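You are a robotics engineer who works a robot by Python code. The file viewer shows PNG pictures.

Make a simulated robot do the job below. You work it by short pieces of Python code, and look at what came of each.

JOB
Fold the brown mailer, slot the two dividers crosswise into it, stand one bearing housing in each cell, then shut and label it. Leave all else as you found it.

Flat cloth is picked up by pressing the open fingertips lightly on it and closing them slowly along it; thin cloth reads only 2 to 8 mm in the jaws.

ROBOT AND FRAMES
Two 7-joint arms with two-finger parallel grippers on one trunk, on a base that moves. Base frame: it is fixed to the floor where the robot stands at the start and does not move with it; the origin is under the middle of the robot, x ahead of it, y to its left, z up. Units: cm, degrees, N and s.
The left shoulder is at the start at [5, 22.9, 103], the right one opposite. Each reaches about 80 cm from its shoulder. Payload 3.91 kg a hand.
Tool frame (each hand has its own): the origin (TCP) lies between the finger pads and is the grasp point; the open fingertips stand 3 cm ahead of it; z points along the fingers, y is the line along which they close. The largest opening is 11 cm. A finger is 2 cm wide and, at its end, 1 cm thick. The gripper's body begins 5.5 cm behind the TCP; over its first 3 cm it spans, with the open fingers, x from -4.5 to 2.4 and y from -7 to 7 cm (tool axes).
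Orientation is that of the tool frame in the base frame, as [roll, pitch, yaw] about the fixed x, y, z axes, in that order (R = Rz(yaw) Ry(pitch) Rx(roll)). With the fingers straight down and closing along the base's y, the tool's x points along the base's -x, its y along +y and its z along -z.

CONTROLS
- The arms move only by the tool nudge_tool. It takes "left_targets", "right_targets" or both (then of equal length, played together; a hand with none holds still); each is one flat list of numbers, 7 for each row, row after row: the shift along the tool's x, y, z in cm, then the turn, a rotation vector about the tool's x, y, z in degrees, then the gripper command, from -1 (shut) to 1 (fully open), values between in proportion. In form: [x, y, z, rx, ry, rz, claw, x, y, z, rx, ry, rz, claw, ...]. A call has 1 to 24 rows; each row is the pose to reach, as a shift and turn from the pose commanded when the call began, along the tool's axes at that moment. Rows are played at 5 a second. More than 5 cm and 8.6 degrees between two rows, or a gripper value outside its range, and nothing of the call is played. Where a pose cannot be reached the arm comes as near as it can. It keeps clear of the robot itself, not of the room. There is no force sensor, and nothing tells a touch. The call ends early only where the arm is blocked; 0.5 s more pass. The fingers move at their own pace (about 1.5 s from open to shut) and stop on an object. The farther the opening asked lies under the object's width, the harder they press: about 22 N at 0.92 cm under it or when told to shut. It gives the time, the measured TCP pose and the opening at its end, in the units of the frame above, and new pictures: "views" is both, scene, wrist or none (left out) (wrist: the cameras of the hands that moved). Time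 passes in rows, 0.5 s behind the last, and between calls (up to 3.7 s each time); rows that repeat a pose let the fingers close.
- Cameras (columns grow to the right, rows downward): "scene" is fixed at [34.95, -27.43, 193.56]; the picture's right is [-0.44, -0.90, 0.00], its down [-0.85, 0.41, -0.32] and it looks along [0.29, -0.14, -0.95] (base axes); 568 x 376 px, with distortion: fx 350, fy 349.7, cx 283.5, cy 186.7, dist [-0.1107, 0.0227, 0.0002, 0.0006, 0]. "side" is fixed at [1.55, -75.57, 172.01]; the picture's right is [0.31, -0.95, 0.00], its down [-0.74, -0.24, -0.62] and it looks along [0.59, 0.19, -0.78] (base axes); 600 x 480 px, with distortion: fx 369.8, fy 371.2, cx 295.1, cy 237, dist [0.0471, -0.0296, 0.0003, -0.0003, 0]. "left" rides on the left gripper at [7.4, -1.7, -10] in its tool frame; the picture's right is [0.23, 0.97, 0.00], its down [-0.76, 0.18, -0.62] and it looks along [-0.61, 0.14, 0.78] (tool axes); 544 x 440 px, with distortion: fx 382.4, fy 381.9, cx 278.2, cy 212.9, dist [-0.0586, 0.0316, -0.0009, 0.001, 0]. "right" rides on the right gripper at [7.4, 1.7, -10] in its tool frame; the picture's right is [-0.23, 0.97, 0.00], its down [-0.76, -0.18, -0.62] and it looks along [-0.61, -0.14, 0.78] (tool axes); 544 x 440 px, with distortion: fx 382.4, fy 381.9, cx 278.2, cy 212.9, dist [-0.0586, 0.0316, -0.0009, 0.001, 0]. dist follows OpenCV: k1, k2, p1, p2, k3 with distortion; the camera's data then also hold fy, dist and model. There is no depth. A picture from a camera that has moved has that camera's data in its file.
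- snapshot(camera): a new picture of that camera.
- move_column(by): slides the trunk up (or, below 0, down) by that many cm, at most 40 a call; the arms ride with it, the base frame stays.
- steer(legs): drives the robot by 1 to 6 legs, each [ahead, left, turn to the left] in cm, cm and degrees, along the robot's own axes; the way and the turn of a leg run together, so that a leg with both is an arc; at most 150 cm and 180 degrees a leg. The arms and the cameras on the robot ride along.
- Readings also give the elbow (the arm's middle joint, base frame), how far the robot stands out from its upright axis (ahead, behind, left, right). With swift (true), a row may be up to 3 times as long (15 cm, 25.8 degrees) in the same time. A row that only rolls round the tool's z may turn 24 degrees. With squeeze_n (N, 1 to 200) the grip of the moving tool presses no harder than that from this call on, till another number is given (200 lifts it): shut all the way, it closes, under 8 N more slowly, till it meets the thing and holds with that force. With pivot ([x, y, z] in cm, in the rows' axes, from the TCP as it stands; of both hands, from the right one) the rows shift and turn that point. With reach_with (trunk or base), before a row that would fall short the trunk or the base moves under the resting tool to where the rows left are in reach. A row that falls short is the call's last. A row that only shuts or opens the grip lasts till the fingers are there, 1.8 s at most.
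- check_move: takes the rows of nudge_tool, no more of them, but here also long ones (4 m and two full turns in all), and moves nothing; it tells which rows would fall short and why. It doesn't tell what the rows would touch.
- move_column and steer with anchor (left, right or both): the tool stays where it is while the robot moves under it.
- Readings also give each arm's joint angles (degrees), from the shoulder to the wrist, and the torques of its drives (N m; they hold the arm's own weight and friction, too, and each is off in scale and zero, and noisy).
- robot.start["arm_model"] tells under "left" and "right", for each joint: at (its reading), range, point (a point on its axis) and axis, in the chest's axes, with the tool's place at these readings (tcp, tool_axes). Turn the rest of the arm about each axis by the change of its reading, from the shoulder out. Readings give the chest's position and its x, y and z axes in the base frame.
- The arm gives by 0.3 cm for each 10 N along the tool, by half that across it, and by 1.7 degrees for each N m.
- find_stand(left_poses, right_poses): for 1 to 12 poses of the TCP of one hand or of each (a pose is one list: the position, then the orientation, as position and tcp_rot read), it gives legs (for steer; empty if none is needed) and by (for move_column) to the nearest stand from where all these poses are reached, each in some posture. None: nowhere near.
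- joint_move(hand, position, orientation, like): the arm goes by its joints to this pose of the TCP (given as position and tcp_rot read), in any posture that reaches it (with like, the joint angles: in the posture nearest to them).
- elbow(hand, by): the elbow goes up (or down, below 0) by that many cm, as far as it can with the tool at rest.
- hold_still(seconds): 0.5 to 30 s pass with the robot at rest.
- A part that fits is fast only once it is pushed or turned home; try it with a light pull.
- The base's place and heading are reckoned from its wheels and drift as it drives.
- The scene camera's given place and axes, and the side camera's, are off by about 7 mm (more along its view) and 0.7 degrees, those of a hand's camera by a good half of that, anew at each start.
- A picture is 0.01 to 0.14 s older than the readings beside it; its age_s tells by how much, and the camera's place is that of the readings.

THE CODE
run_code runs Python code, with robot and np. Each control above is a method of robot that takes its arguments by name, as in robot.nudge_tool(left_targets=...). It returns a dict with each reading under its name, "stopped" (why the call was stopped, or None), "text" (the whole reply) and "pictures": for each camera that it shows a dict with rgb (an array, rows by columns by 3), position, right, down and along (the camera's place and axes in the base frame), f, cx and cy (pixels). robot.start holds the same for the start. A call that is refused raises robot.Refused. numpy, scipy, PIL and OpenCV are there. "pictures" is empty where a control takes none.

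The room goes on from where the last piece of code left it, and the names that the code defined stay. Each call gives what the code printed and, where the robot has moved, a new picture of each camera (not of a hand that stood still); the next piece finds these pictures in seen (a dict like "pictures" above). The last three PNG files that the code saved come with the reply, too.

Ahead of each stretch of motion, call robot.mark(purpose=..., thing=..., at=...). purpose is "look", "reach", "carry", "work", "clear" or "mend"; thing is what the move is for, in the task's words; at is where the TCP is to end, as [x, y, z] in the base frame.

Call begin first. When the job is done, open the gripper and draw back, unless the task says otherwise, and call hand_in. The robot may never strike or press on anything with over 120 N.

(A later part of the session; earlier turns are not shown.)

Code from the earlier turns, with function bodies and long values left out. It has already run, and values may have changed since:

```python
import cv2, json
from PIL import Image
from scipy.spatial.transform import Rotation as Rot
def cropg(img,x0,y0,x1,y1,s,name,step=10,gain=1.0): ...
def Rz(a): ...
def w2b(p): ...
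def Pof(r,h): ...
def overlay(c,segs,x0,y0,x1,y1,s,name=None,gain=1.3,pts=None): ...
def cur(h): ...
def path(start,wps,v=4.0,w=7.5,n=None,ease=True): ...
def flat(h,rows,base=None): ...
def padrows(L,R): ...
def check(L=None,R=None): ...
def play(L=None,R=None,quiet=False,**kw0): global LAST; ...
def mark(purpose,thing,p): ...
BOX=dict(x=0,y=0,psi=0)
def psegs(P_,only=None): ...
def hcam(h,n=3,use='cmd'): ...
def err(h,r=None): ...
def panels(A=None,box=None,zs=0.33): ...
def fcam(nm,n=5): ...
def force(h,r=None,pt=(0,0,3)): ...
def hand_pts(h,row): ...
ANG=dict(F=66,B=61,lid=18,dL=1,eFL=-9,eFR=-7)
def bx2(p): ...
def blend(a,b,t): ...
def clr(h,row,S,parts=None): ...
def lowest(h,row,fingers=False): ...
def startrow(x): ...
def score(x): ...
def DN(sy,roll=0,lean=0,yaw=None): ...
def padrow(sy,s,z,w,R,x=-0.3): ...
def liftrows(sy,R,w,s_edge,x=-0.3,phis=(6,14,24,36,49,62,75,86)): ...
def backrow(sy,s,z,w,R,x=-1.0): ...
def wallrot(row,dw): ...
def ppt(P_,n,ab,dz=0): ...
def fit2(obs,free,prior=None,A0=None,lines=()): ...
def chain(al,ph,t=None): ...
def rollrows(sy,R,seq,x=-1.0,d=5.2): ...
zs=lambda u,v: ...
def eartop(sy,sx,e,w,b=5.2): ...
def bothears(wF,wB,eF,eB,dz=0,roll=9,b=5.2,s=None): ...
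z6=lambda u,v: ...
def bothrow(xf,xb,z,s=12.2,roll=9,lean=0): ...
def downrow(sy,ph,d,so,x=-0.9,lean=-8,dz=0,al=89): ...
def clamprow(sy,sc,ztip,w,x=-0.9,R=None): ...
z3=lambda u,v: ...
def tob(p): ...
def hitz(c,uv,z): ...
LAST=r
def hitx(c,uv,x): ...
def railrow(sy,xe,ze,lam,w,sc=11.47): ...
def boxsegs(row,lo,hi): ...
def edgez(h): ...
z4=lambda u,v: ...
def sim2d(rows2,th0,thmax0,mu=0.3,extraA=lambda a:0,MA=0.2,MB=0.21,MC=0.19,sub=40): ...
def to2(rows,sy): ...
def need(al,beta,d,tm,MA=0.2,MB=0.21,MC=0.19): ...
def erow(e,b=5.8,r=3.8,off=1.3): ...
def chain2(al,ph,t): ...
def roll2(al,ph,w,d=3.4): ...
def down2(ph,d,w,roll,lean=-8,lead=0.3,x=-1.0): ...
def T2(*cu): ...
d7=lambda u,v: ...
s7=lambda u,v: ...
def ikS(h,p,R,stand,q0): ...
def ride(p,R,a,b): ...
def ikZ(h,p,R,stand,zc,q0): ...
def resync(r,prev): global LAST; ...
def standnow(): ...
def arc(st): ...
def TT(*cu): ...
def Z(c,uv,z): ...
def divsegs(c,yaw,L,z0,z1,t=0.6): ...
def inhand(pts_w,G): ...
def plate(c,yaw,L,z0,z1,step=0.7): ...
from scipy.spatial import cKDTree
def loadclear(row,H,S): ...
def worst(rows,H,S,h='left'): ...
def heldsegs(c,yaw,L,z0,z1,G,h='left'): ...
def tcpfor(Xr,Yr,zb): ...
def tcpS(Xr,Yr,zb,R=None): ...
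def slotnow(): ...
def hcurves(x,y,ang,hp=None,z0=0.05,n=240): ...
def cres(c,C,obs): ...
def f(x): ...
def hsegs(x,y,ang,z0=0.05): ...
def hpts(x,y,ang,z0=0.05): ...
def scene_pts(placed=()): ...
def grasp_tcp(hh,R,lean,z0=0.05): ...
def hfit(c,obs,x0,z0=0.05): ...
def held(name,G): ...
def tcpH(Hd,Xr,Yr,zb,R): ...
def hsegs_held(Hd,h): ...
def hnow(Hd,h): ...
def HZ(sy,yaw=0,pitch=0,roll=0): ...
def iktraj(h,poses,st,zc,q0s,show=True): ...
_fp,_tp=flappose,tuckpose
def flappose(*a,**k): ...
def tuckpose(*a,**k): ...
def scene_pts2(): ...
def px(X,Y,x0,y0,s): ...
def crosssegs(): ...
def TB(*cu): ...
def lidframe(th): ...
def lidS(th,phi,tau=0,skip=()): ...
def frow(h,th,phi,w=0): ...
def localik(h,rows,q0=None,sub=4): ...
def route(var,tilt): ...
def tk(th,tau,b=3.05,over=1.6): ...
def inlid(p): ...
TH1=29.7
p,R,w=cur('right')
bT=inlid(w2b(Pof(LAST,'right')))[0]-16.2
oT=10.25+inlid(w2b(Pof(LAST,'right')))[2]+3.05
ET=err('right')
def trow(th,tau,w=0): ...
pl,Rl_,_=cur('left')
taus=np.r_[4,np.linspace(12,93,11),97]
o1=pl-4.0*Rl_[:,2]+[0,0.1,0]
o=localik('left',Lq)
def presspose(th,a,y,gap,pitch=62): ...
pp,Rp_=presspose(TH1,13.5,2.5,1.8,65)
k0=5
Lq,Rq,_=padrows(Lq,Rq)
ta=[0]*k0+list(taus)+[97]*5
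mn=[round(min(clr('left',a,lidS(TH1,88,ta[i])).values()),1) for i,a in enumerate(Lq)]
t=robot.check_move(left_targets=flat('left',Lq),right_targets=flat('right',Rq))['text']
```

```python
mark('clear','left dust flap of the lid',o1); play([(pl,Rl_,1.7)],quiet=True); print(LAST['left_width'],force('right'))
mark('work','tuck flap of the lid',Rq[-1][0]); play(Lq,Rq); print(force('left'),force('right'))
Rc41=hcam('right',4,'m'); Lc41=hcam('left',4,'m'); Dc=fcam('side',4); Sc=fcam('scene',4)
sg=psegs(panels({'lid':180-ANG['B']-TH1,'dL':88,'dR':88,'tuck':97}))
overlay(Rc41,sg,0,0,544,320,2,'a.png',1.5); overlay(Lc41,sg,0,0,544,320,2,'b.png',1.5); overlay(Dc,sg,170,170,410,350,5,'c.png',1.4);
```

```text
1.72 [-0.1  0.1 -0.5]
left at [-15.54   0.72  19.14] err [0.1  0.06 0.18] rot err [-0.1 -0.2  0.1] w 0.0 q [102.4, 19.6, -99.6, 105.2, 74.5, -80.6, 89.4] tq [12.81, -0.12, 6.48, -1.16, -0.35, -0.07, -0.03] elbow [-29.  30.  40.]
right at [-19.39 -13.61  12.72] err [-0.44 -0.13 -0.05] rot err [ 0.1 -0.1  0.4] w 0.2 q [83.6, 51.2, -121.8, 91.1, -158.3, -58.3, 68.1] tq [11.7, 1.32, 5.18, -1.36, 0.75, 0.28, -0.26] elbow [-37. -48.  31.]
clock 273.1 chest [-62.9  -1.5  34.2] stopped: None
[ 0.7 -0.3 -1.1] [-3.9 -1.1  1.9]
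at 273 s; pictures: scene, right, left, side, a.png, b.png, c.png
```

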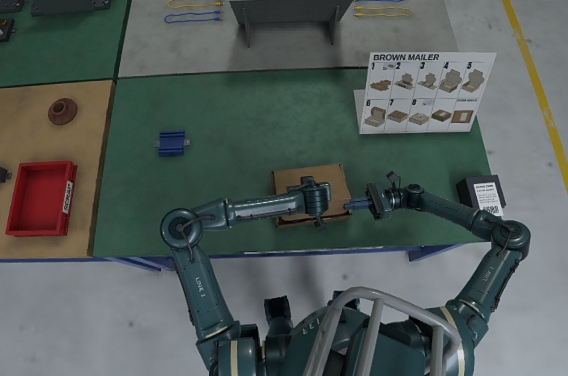

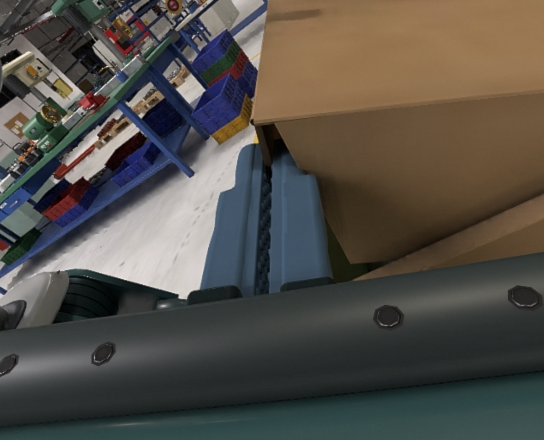

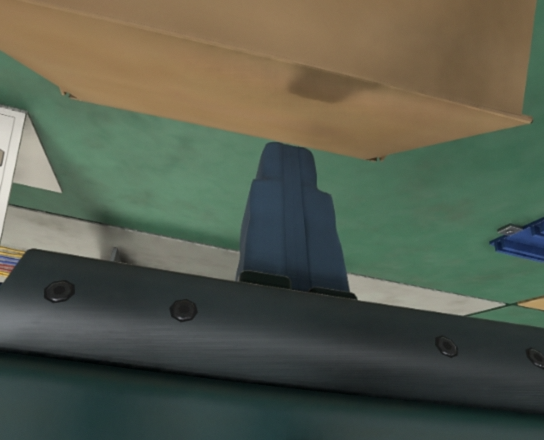

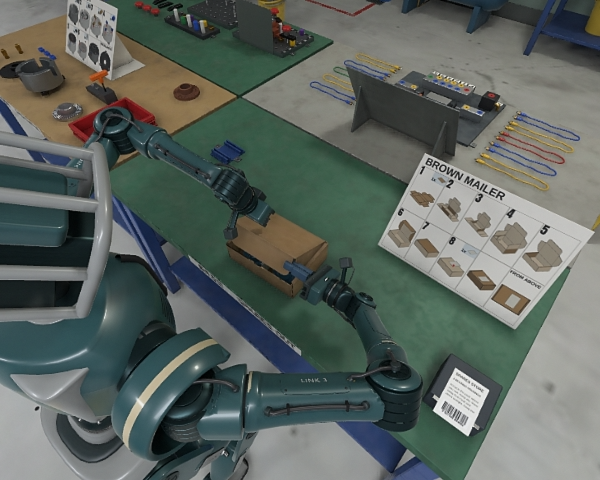

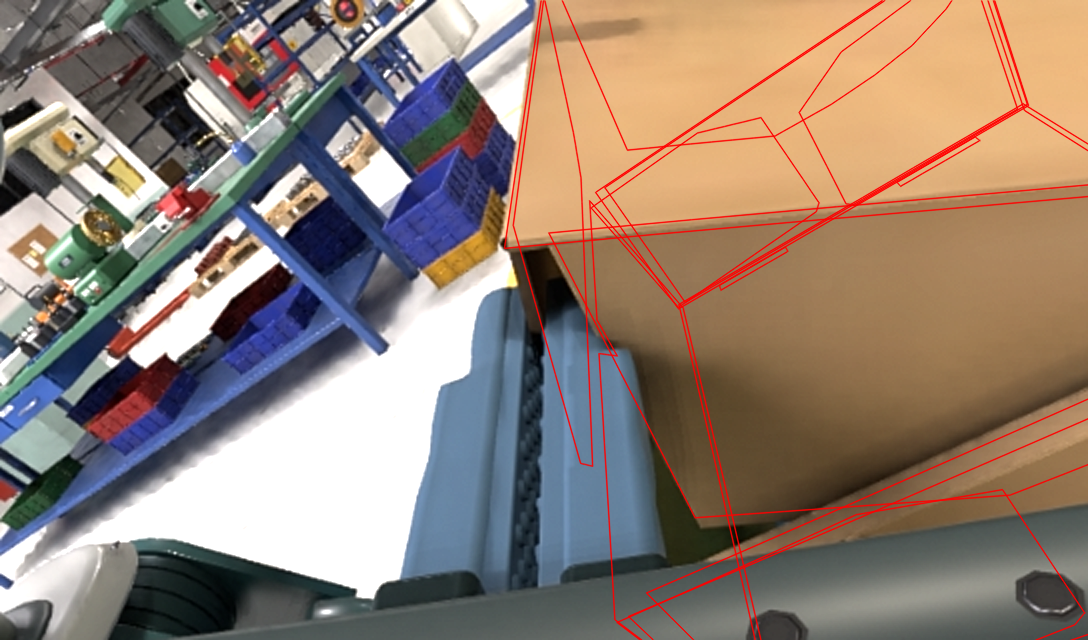

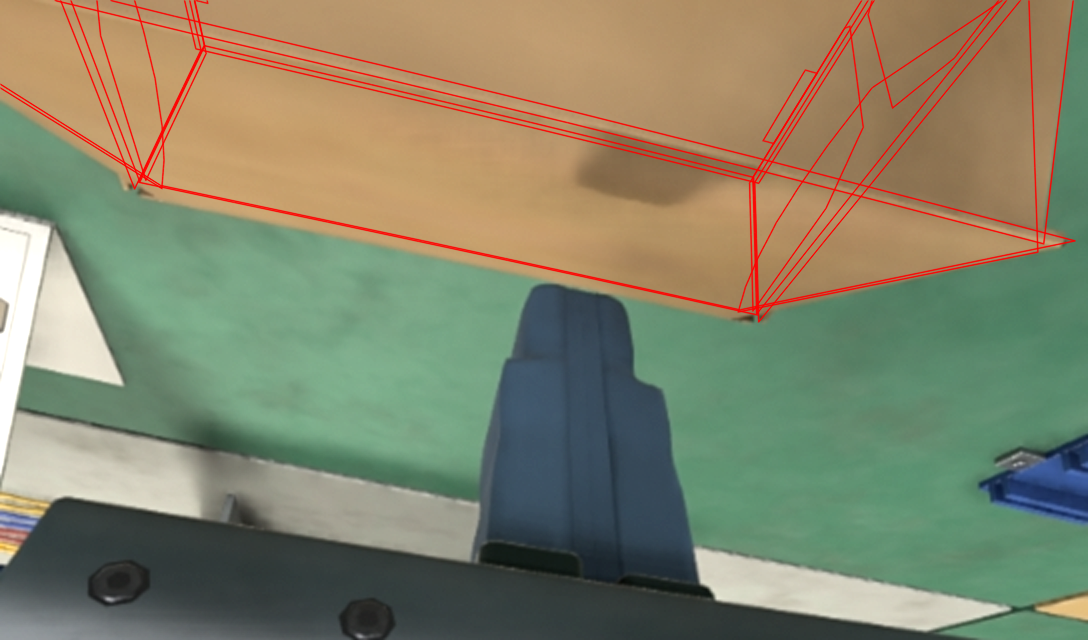

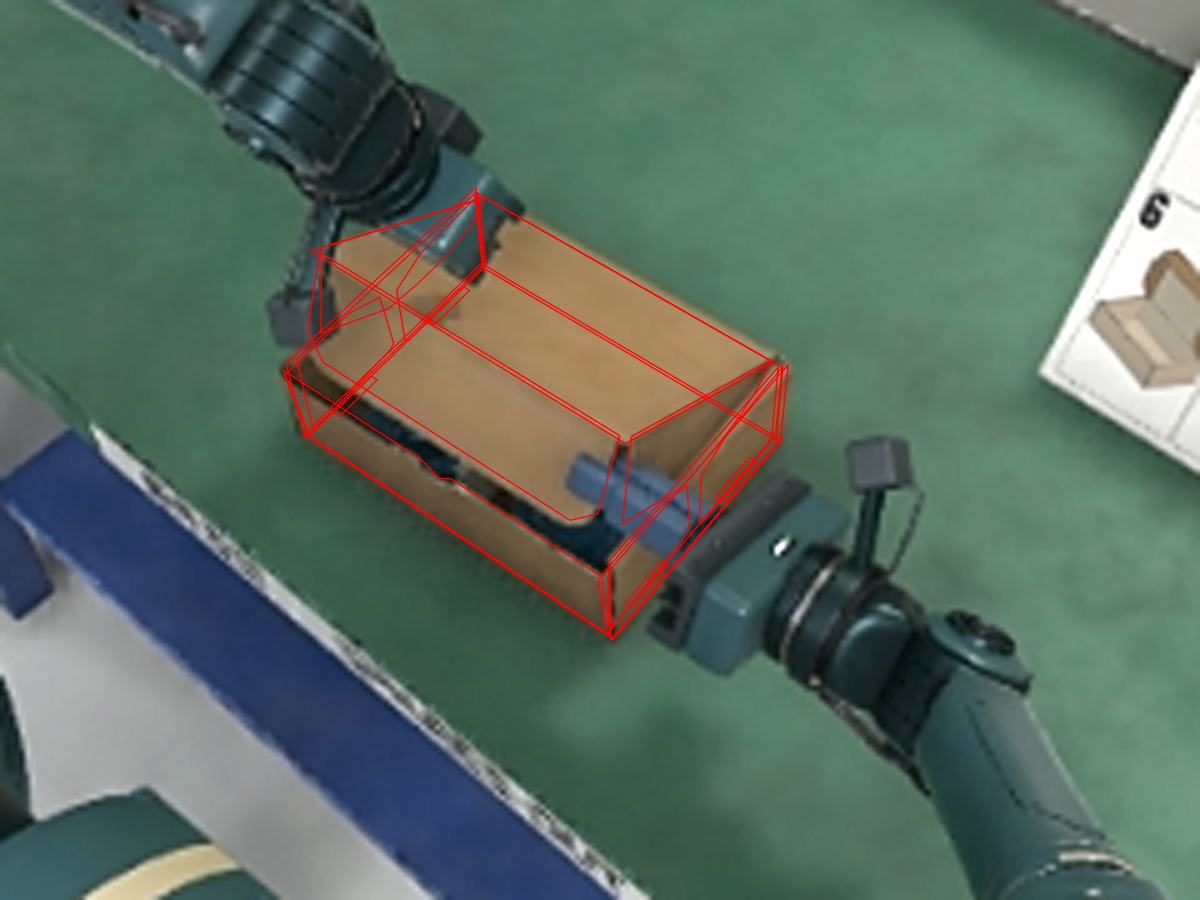

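```python
seqs=[(28.5,97,1.6),(26,97,1.3),(23,97,1.0),(20,96.5,0.6),(17.5,95.5,0.3),(16,95,0.0)]
eL=np.array([0.1,0.05,0.18])
def lrow(th,gap,a=13.5,y=2.5,pitch=65):
    p_,R_=presspose(th,a,y,gap,pitch); return (p_-eL,R_,0)
Rq=[trow(t,ta_) for t,ta_,g in seqs]; Lq=[lrow(t,g) for t,ta_,g in seqs]
print([round(cKDTree(hand_pts('left',a)).query(hand_pts('right',b))[0].min(),1) for a,b in zip(Lq,Rq)])
mark('work','lid',Rq[-1][0]); play(Lq,Rq); print(force('left'),force('right'))
Rc42=hcam('right',4,'m'); Lc42=hcam('left',4,'m'); Dc=fcam('side',4); Sc=fcam('scene',4)
sg=psegs(panels({'lid':180-ANG['B']-16,'dL':88,'dR':88,'tuck':95}))
cropg(Lc42['rgb'],0,0,544,300,2,'b.png',40,1.4); cropg(Dc['rgb'],205,195,355,315,8,'c.png',10,1.4); cropg(Rc42['rgb'],150,0,450,320,3,'a.png',20,1.4)
```

```text
[np.float64(9.5), np.float64(9.4), np.float64(9.4), np.float64(9.3), np.float64(9.2), np.float64(9.0)]
left at [-17.82   0.71  14.45] err [0.08 0.15 0.19] rot err [-0.2 -0.3  0.1] w 0.0 q [97.9, 19.3, -103.0, 109.8, 67.9, -79.2, 96.1] tq [12.7, -0.25, 6.16, -0.67, -0.22, -0.06, 0.01] elbow [-29.  30.  38.]
right at [-20.16 -13.64   9.1 ] err [-0.27 -0.13  0.06] rot err [0.2 0.  0.6] w 0.2 q [78.5, 49.1, -122.2, 87.6, -157.5, -60.0, 51.7] tq [11.67, 1.41, 4.29, -0.69, 0.62, -0.07, -0.1] elbow [-37. -46.  29.]
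clock 274.6 chest [-62.9  -1.5  34.2] stopped: None
[ 1.  -0.2 -0.6] [-2.1 -0.1  2. ]
at 275 s; pictures: scene, right, left, side, b.png, c.png, a.png
```

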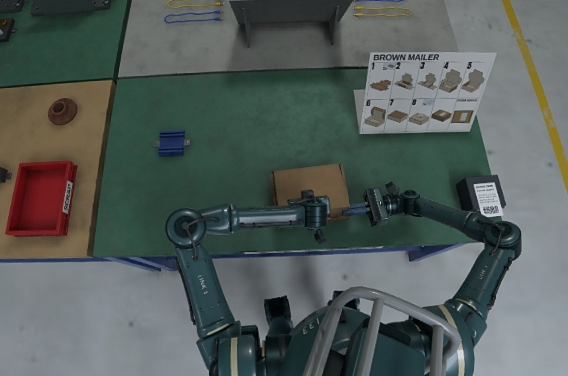

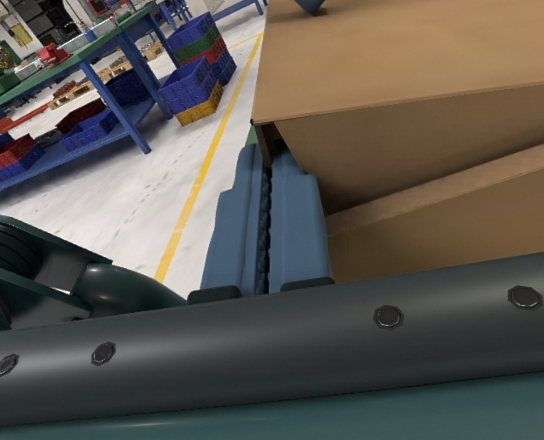

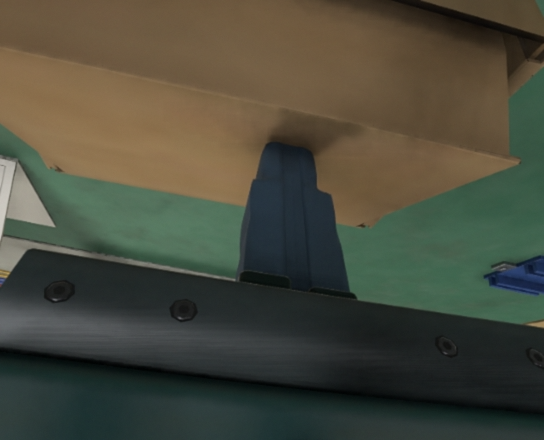

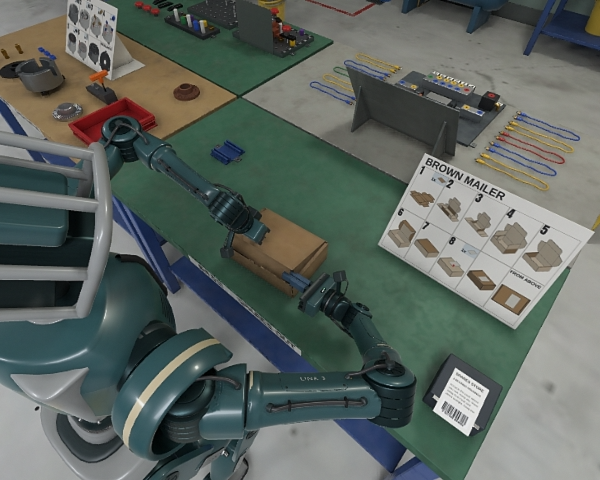

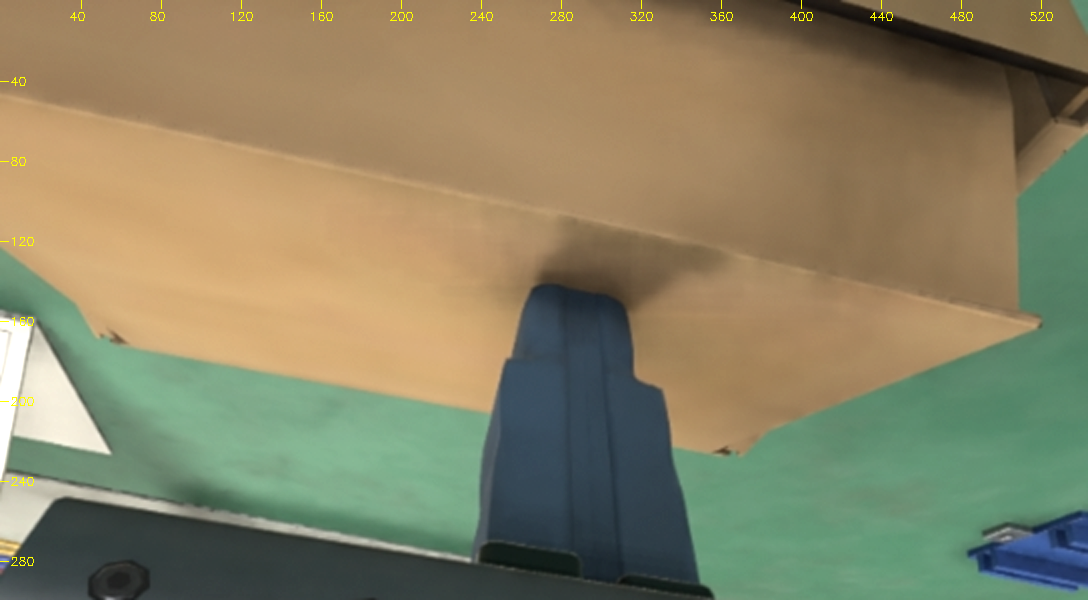

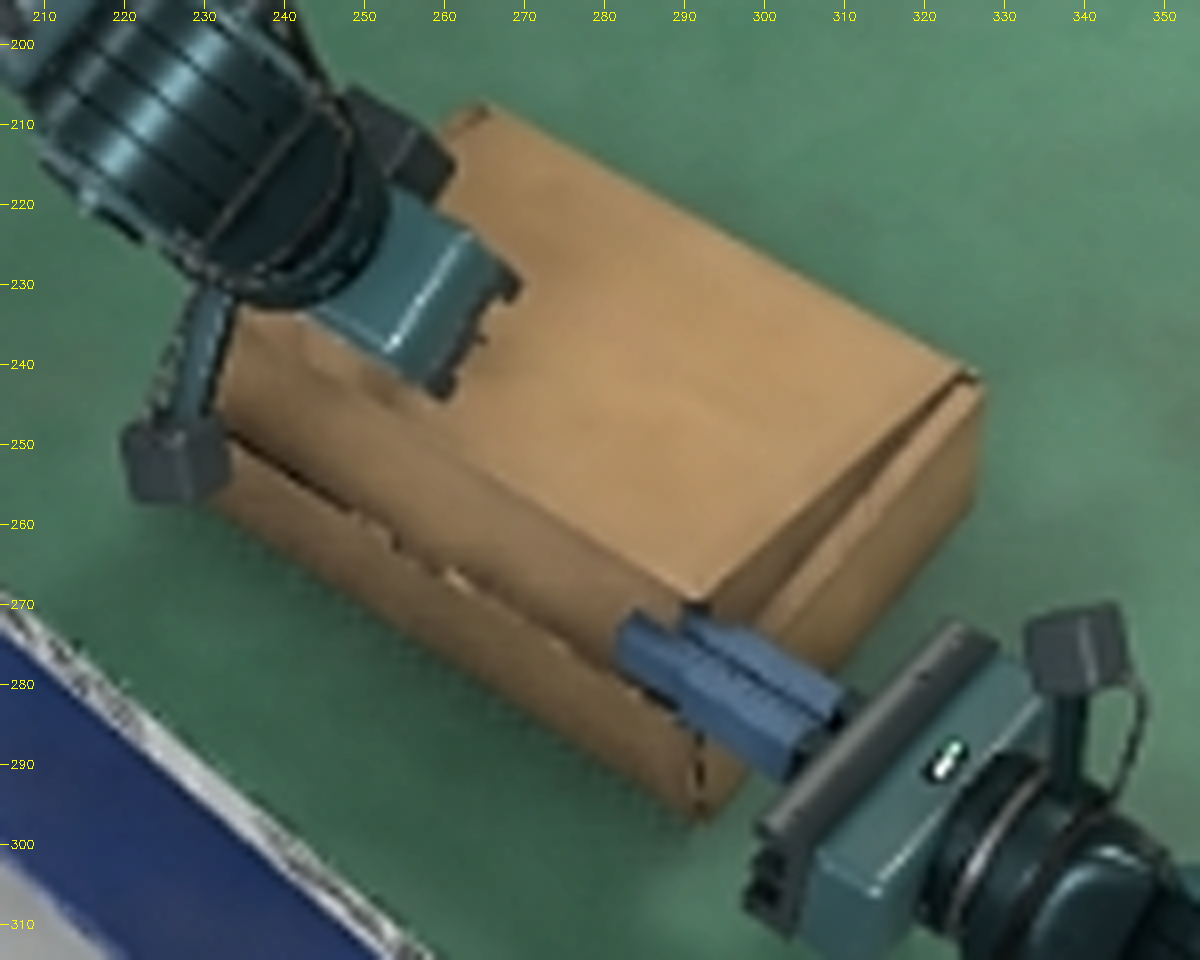

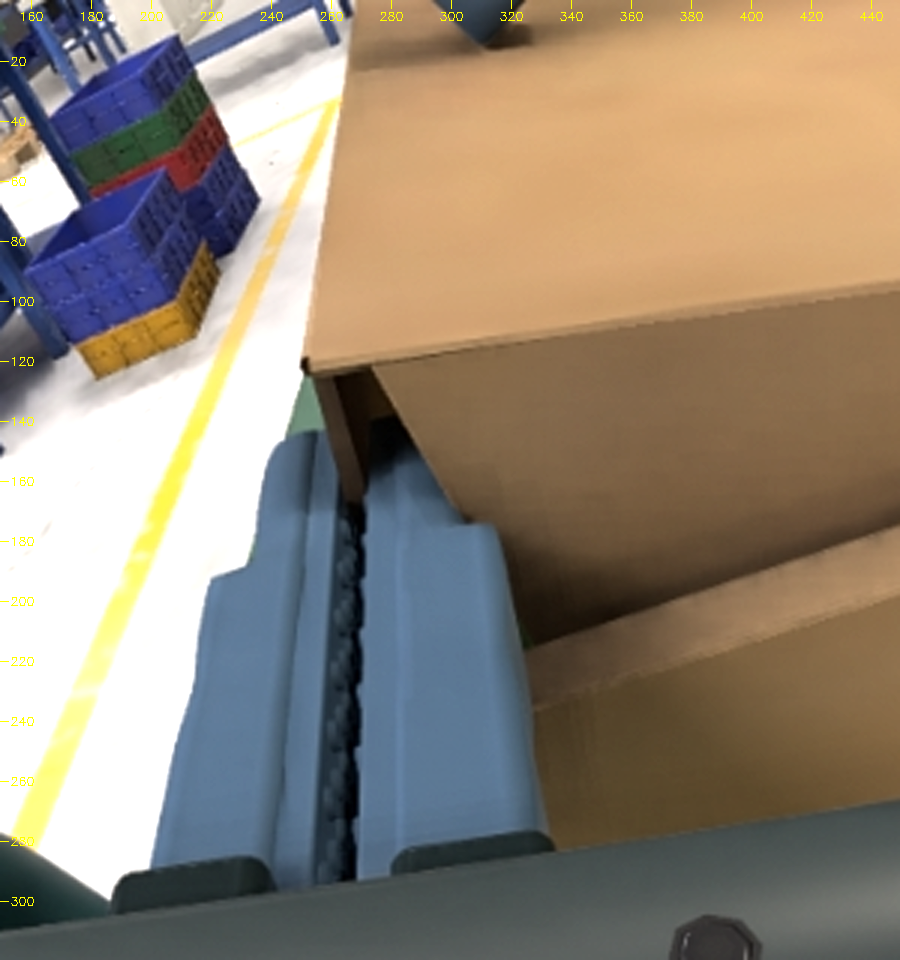

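```python
def boxpts(lo,hi,st=0.7):
    g=np.stack(np.meshgrid(*[np.linspace(lo[i],hi[i],max(2,int((hi[i]-lo[i])/st)+1)) for i in range(3)]),-1).reshape(-1,3); return g
DISP={'disp':boxpts((-23.6,-65.6,0),(-12.7,-53.8,7.7),1.0),'label':boxpts((-26.8,-63.5,7.7),(-15.3,-55.8,7.8),0.6)}
p,R,w=cur('right'); p1=p+Rz(BOX['psi'])@np.array([-0.25,0,0]); o1=p1-3.4*R[:,2]
RL_=HZ(-1,-0.3,0); gL=np.array([-26.8+2.3-3.05,-59.65,7.75]); preLab=gL-[6,0,0]
Rq=path((p1,R,0.9),[(o1,R,0.9),(np.array([-25,-25,11.5]),blend(R,RL_,0.28),2),(np.array([-31,-42,11]),blend(R,RL_,0.7),3),(preLab,RL_,3.0)],v=4.4,w=8)
S=lidS(16,88,93); S.update(DISP); o=localik('right',Rq)
for a,oo in zip(Rq,o):
    c=clr('right',a,S); k=min(c,key=c.get); wr=a[0]-23.5*a[1][:,2]; fa=np.linspace(wr,oo[2],20)
    print(a[0].round(1),k,round(c[k],1),'low',round(lowest('right',a),1),'forearm',round(cKDTree(np.vstack(list(DISP.values()))).query(fa)[0].min(),1),oo[0].round(0),oo[2].round(0))
put=[(np.array([-33,-45,13.]),RL_,0),(np.array([-26,-20,13.]),HZ(-1,0,5),0),(bx2((-7,-2,10.5)),HZ(-1,1.5,12),0)]
check(None,Rq+[(gL,RL_,0)]+put)
```

```text
[-20.1 -15.6   9. ] ('f+', 'dR') -0.1 low 3.9 forearm 14.3 [  83.   50. -129.   87. -154.  -63.   49.] [-37. -47.  30.]
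[-20.3 -18.7   9.2] ('f+', 'sR') 2.1 low 3.0 forearm 11.3 [  82.   53. -130.   87. -151.  -67.   49.] [-39. -48.  30.]
[-21.4 -20.6   9.9] ('f+', 'sR') 4.2 low 2.0 forearm 9.9 [  80.   59. -129.   91. -148.  -67.   50.] [-41. -50.  30.]
[-22.9 -22.2  10.8] ('f+', 'sR') 6.1 low 1.4 forearm 10.1 [  77.   65. -127.   96. -146.  -66.   50.] [-44. -52.  30.]
[-24.4 -23.9  11.4] ('wrist', 'disp') 6.7 low 0.8 forearm 11.4 [  73.   70. -124.  101. -143.  -65.   50.] [-47. -53.  30.]
[-25.5 -26.   11.5] ('wrist', 'label') 7.3 low -0.0 forearm 12.7 [  69.   75. -122.  103. -139.  -66.   51.] [-49. -54.  30.]
[-26.5 -28.4  11.5] ('wrist', 'label') 8.7 low -0.7 forearm 14.6 [  64.   79. -120.  105. -135.  -68.   51.] [-51. -54.  30.]
[-27.6 -30.9  11.4] ('cam', 'disp') 8.3 low -1.1 forearm 16.8 [  60.   82. -118.  106. -131.  -71.   53.] [-53. -55.  30.]
[-28.6 -33.5  11.3] ('cam', 'label') 7.0 low -1.3 forearm 19.2 [  55.   86. -117.  107. -127.  -73.   54.] [-55. -55.  31.]
[-29.5 -36.3  11.2] ('cam', 'label') 6.7 low -1.1 forearm 21.5 [  52.   89. -116.  108. -123.  -75.   57.] [-56. -55.  32.]
[-30.3 -39.2  11.1] ('cam', 'label') 6.0 low -0.7 forearm 23.6 [  48.   91. -115.  108. -118.  -77.   60.] [-58. -55.  33.]
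[-31.1 -42.4  11. ] ('cam', 'label') 7.2 low 0.0 forearm 25.4 [  46.   94. -114.  108. -114.  -79.   65.] [-59. -55.  34.]
[-31.7 -45.8  10.6] ('f+', 'disp') 8.9 low 0.8 forearm 27.0 [  43.   96. -114.  107. -109.  -79.   70.] [-60. -55.  35.]
[-32.4 -49.6  10. ] ('f+', 'label') 5.9 low 1.4 forearm 28.3 [  41.   98. -113.  104. -105.  -79.   76.] [-60. -55.  36.]
[-32.9 -53.6   9.1] ('f+', 'label') 3.1 low 1.1 forearm 29.3 [  39.   99. -112.  101. -100.  -78.   83.] [-60. -55.  36.]
[-33.4 -57.6   8.2] ('f+', 'label') 3.5 low 0.9 forearm 30.0 [  37.  100. -111.   97.  -96.  -76.   91.] [-61. -55.  36.]
[-33.6 -59.6   7.7] ('f-', 'label') 3.9 low 0.8 forearm 30.2 [  36.  100. -111.   95.  -94.  -74.   94.] [-60. -55.  36.]
21 rows: every row is in reach
at 275 s; pictures: scene, side
```

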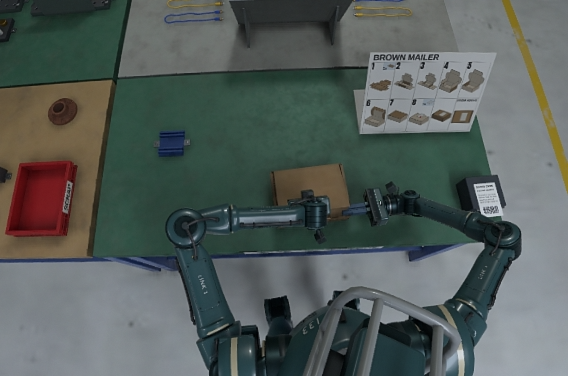

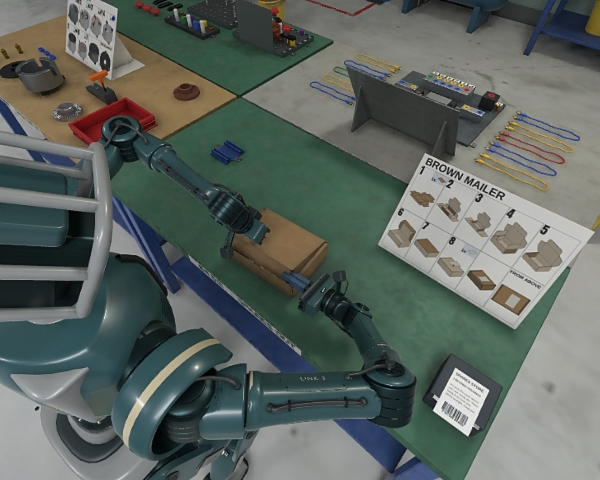

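```python
y0=np.degrees(np.arctan2(R[1,2],R[0,2])); r0_=-79
print(np.degrees(Rot.from_matrix(HZ(-1,y0,0,r0_)@R.T).magnitude()))
def Rt_(t,pit): return HZ(-1,y0+(-0.3-y0)*t,pit,r0_*(1-t))
Rq=path((p1,R,0.9),[(o1,R,0.9),(np.array([-22,-21.5,10.3]),Rt_(0.14,2),1.4),(np.array([-25,-26,11.3]),Rt_(0.32,3),2),(np.array([-28.5,-34,11.3]),Rt_(0.53,3),2.5),(np.array([-31.5,-44,10.5]),Rt_(0.75,2),3),(preLab,RL_,3.0)],v=4.4,w=8)
print([round(lowest('right',a),1) for a in Rq]); print([round(min(clr('right',a,S).values()),1) for a in Rq])
ths=[16,16,15,13,10.5,8,5.5,3.5,2,1,0.2]
Lq=[lrow(t,-0.05,a=13.5) for t in ths]
Lq_,Rq_,n=padrows(Lq,Rq)
t=robot.check_move(left_targets=flat('left',Lq_),right_targets=flat('right',Rq_))['text']; print(n,t)
if 'every row' in t and min(lowest('right',a) for a in Rq)>0.6:
    mark('clear','tuck flap of the lid',o1); play(None,[(p1,R,0)],quiet=True); play(None,[(p1,R,0.9)]); print(force('left'),force('right'))
    Rc43=hcam('right',3,'m'); Lc43=hcam('left',3,'m')
    cropg(Lc43['rgb'],0,0,544,300,2,'b.png',40,1.4); cropg(Rc43['rgb'],150,0,450,320,3,'a.png',20,1.4)
```

```text
9.711363787406614e-15
[np.float64(3.9), np.float64(4.1), np.float64(4.8), np.float64(5.4), np.float64(5.6), np.float64(5.6), np.float64(5.3), np.float64(5.0), np.float64(4.7), np.float64(4.5), np.float64(4.2), np.float64(3.8), np.float64(3.4), np.float64(3.0), np.float64(2.4), np.float64(1.7), np.float64(1.1), np.float64(0.8)]
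[np.float64(-0.1), np.float64(2.1), np.float64(4.2), np.float64(6.0), np.float64(7.7), np.float64(9.1), np.float64(9.6), np.float64(10.7), np.float64(10.9), np.float64(9.6), np.float64(8.2), np.float64(7.2), np.float64(8.0), np.float64(8.8), np.float64(6.0), np.float64(3.3), np.float64(3.6), np.float64(3.9)]
18 every row is in reach
left at [-17.81   0.7   14.49] err [0.1  0.13 0.23] rot err [-0.1 -0.1  0.1] w 0.0 q [97.9, 19.3, -103.0, 109.8, 68.0, -79.3, 96.1] tq [11.78, 0.23, 5.92, -0.85, -0.47, 0.01, -0.03] elbow [-29.  30.  38.]
right at [-20.22 -13.69   9.04] err [-0.08 -0.18 -0.  ] rot err [ 0.2 -0.4  0.5] w 0.78 q [78.5, 49.6, -122.2, 88.3, -157.7, -59.6, 51.3] tq [10.13, 1.43, 4.28, -0.06, 0.54, -0.33, 0.01] elbow [-37. -47.  29.]
clock 275.7 chest [-62.8  -1.4  34.1] stopped: None
[-0.8  0.2  0.9] [-0.9 -0.3  1.5]
at 276 s; pictures: scene, right, side, b.png, a.png
```

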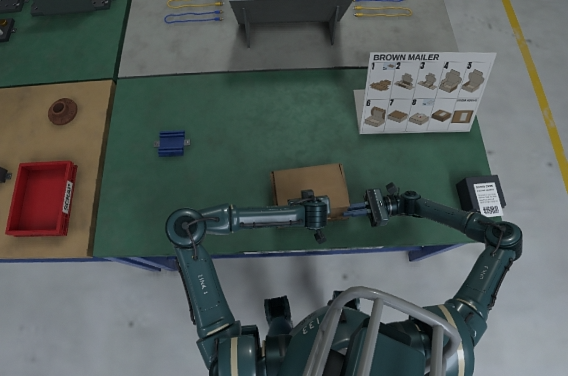

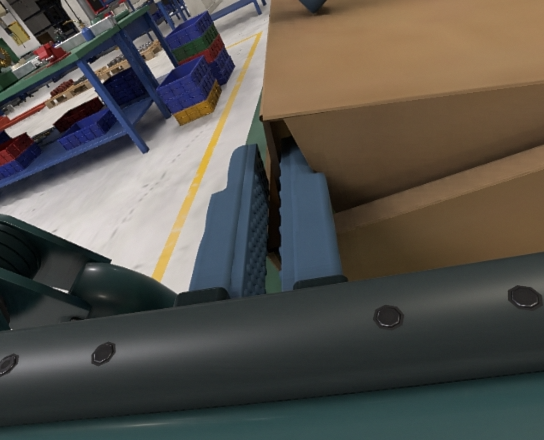

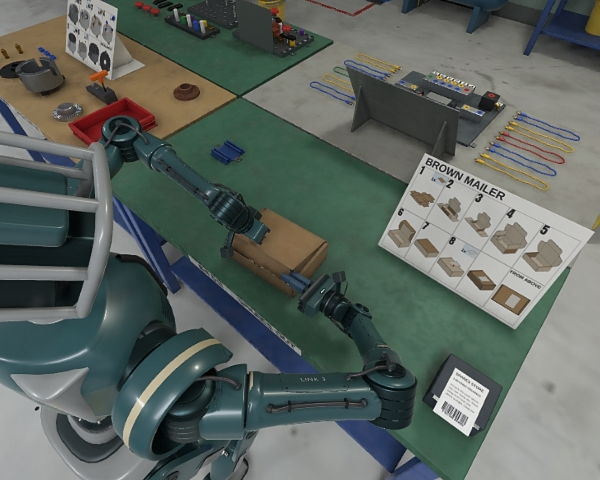

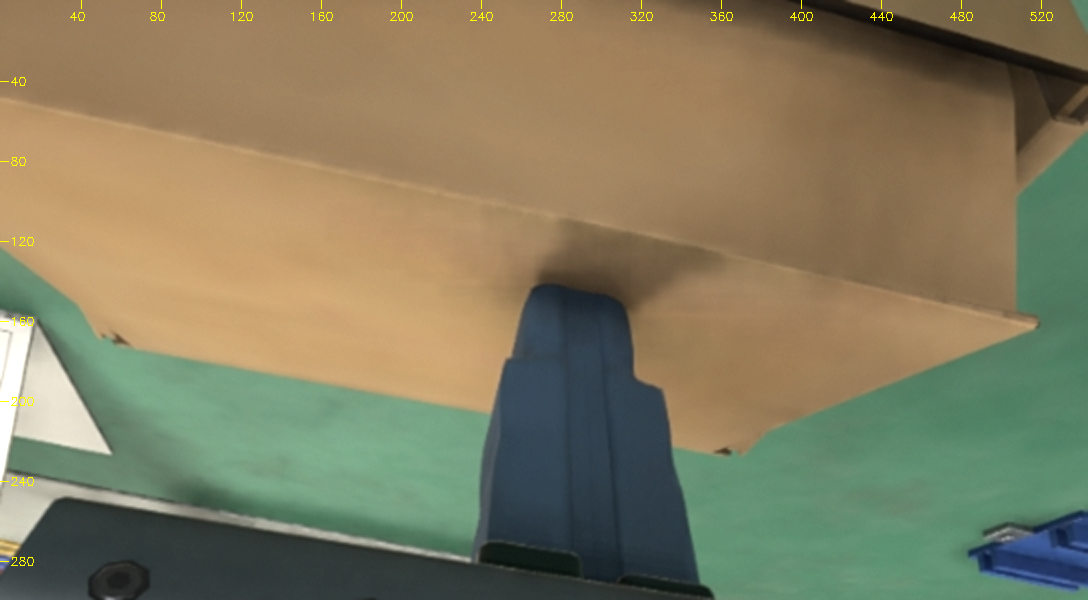

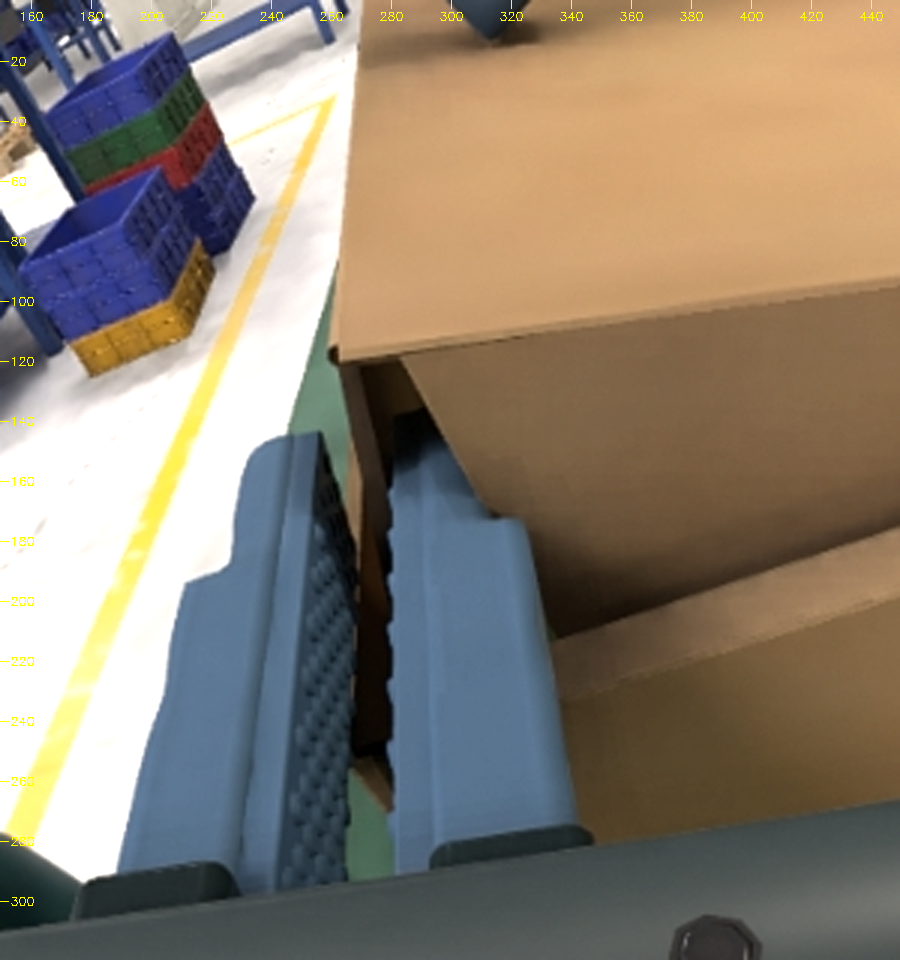

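```python
Rq_[0]=(Rq_[0][0],Rq_[0][1],0.7); Rq_[1]=(Rq_[1][0],Rq_[1][1],0.7)
ths=[16,16,16,15,13,10.5,8,5.5,3.5,2,1,0.2]
Lq_,Rq_,n=padrows([lrow(t,-0.05,a=13.5) for t in ths],Rq_)
mark('work','lid',Lq_[-1][0]); play(Lq_,Rq_); print(force('left'),force('right'))
Rc44=hcam('right',5,'m'); Lc44=hcam('left',4,'m'); Dc=fcam('side',5); Sc=fcam('scene',5)
cropg(Lc44['rgb'],0,0,544,300,2,'b.png',40,1.4); cropg(Dc['rgb'],205,195,355,315,8,'c.png',10,1.4); cropg(Rc44['rgb'],100,0,450,320,3,'a.png',20,1.3)
```

```text
left at [-18.39   0.61  10.76] err [0.08 0.06 0.22] rot err [ 0.  -0.1  0.2] w 0.0 q [95.0, 18.3, -106.3, 109.9, 63.7, -77.0, 98.9] tq [11.74, 0.25, 5.84, -0.68, -0.41, 0.03, 0.01] elbow [-28.  29.  36.]
right at [-33.37 -59.88   7.81] err [ 0.18 -0.23  0.06] rot err [-0.1 -0.3  0.3] w 2.96 q [54.2, 101.4, -124.3, 94.1, -98.4, -70.6, 95.7] tq [1.55, 8.95, 1.83, -0.51, 0.19, -0.87, -0.13] elbow [-62. -55.  36.]
clock 279.8 chest [-62.9  -1.4  33.8] stopped: None
[-0.7  0.3  1.1] [2.4 0.3 0.3]
at 280 s; pictures: scene, right, left, side, b.png, c.png, a.png
```

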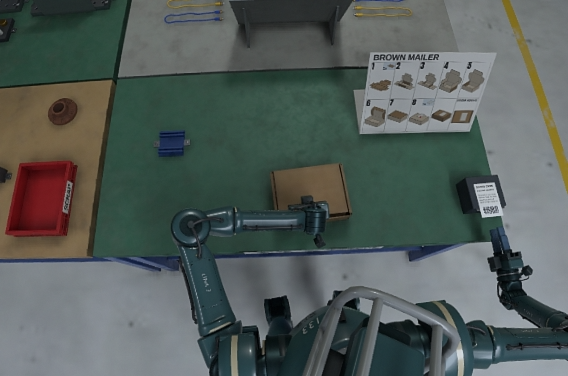

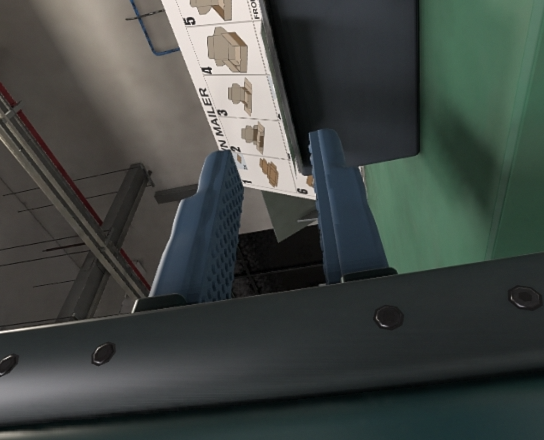

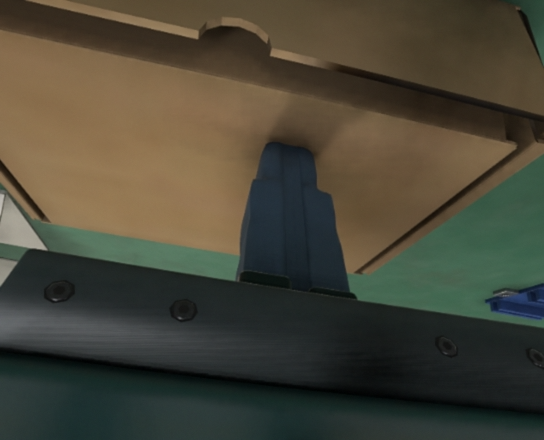

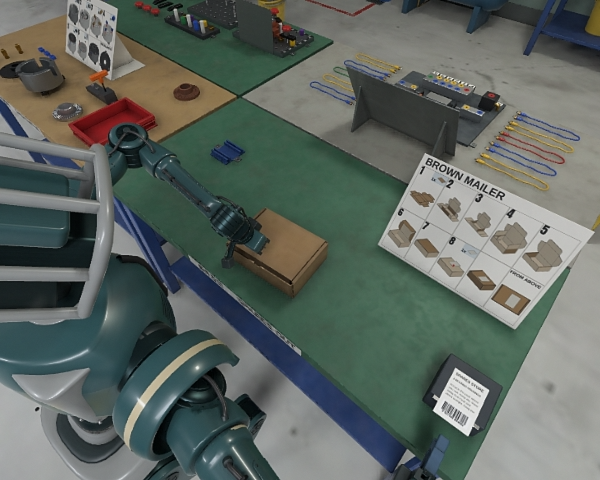

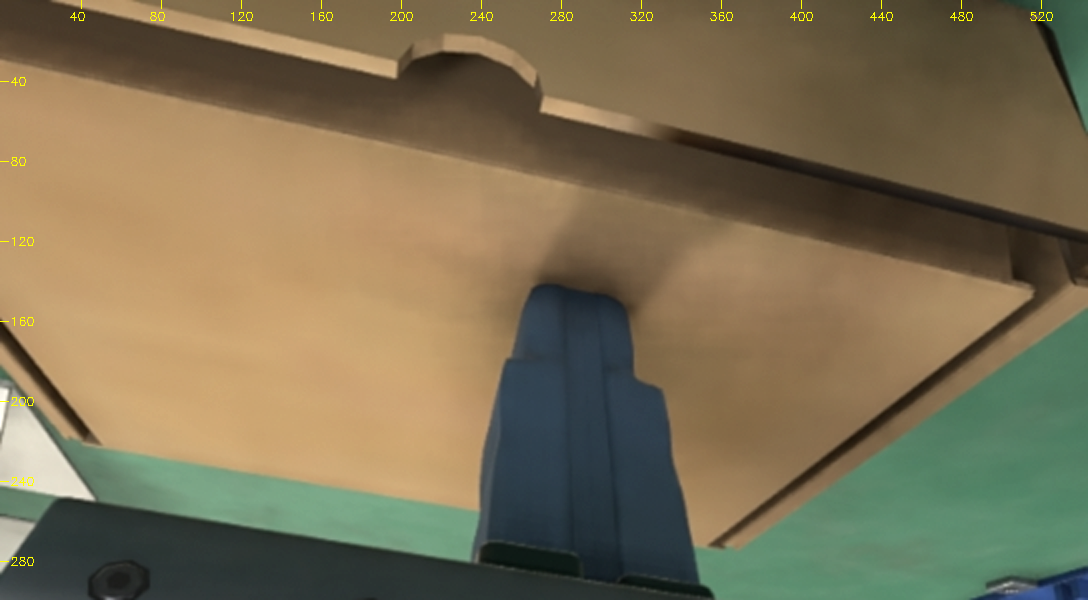

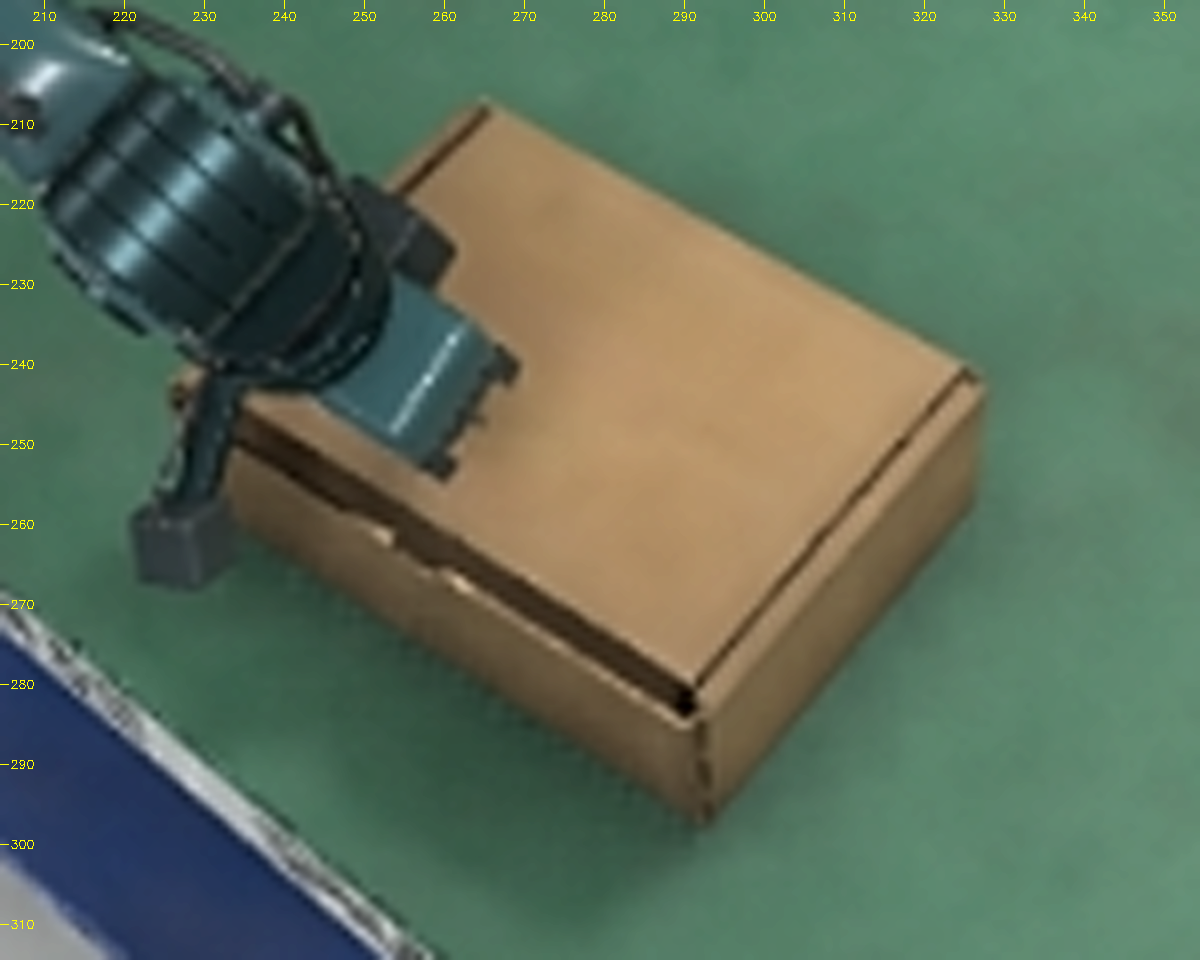

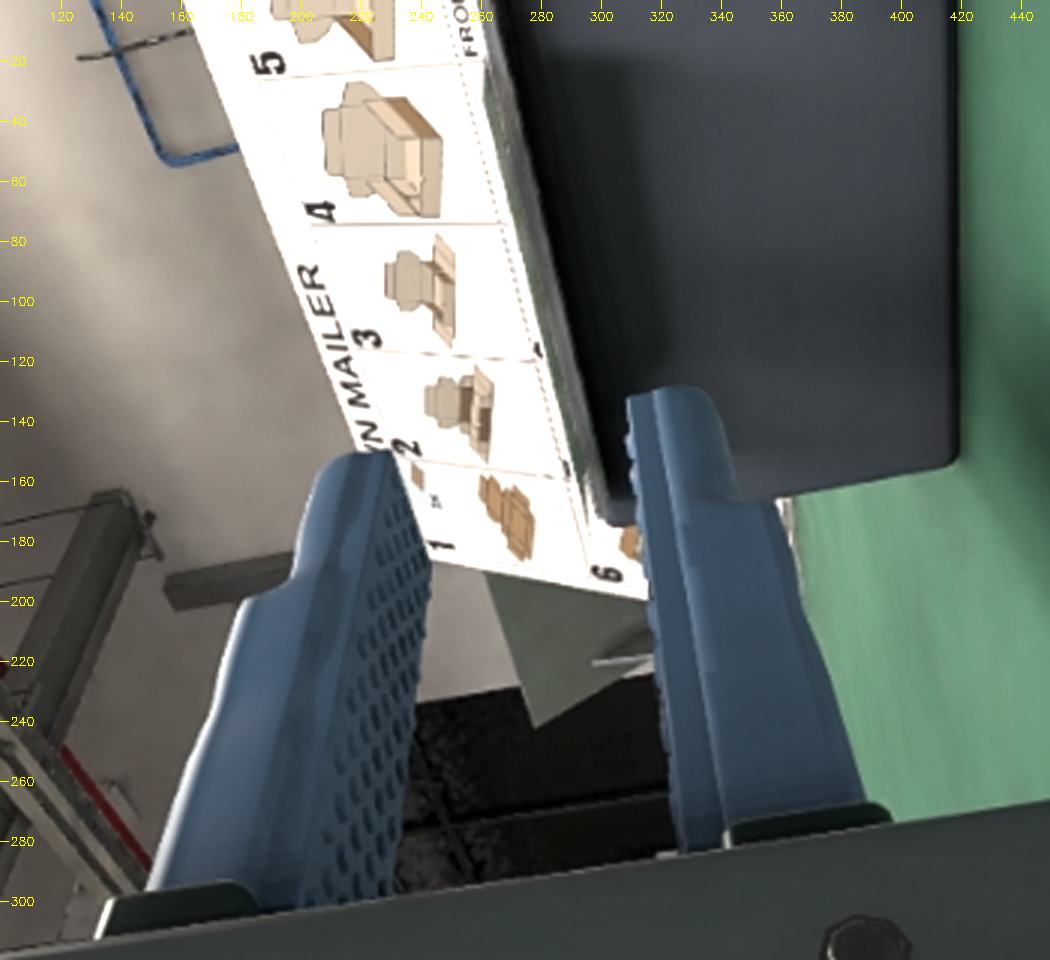

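```python
Dc=fcam('scene',6); Sc=fcam('side',6); Rc45=hcam('right',4,'m'); Lc45=hcam('left',4,'m')
a=cv2.resize(Dc['rgb'],None,fx=2,fy=2,interpolation=cv2.INTER_CUBIC); Image.fromarray(a).save('D.png')
a=cv2.resize(Sc['rgb'],None,fx=2,fy=2,interpolation=cv2.INTER_CUBIC); Image.fromarray(a).save('S.png')
cropg(Rc45['rgb'],0,0,544,440,2,'R.png',step=40,gain=1.2)
print(w2b(Rc45['position']),w2b(Lc45['position']))
```

```text
[-43.27375792 -67.3841798    5.74199033] [-29.85411385  -1.82823334  16.70364285]
at 280 s; pictures: D.png, S.png, R.png
```

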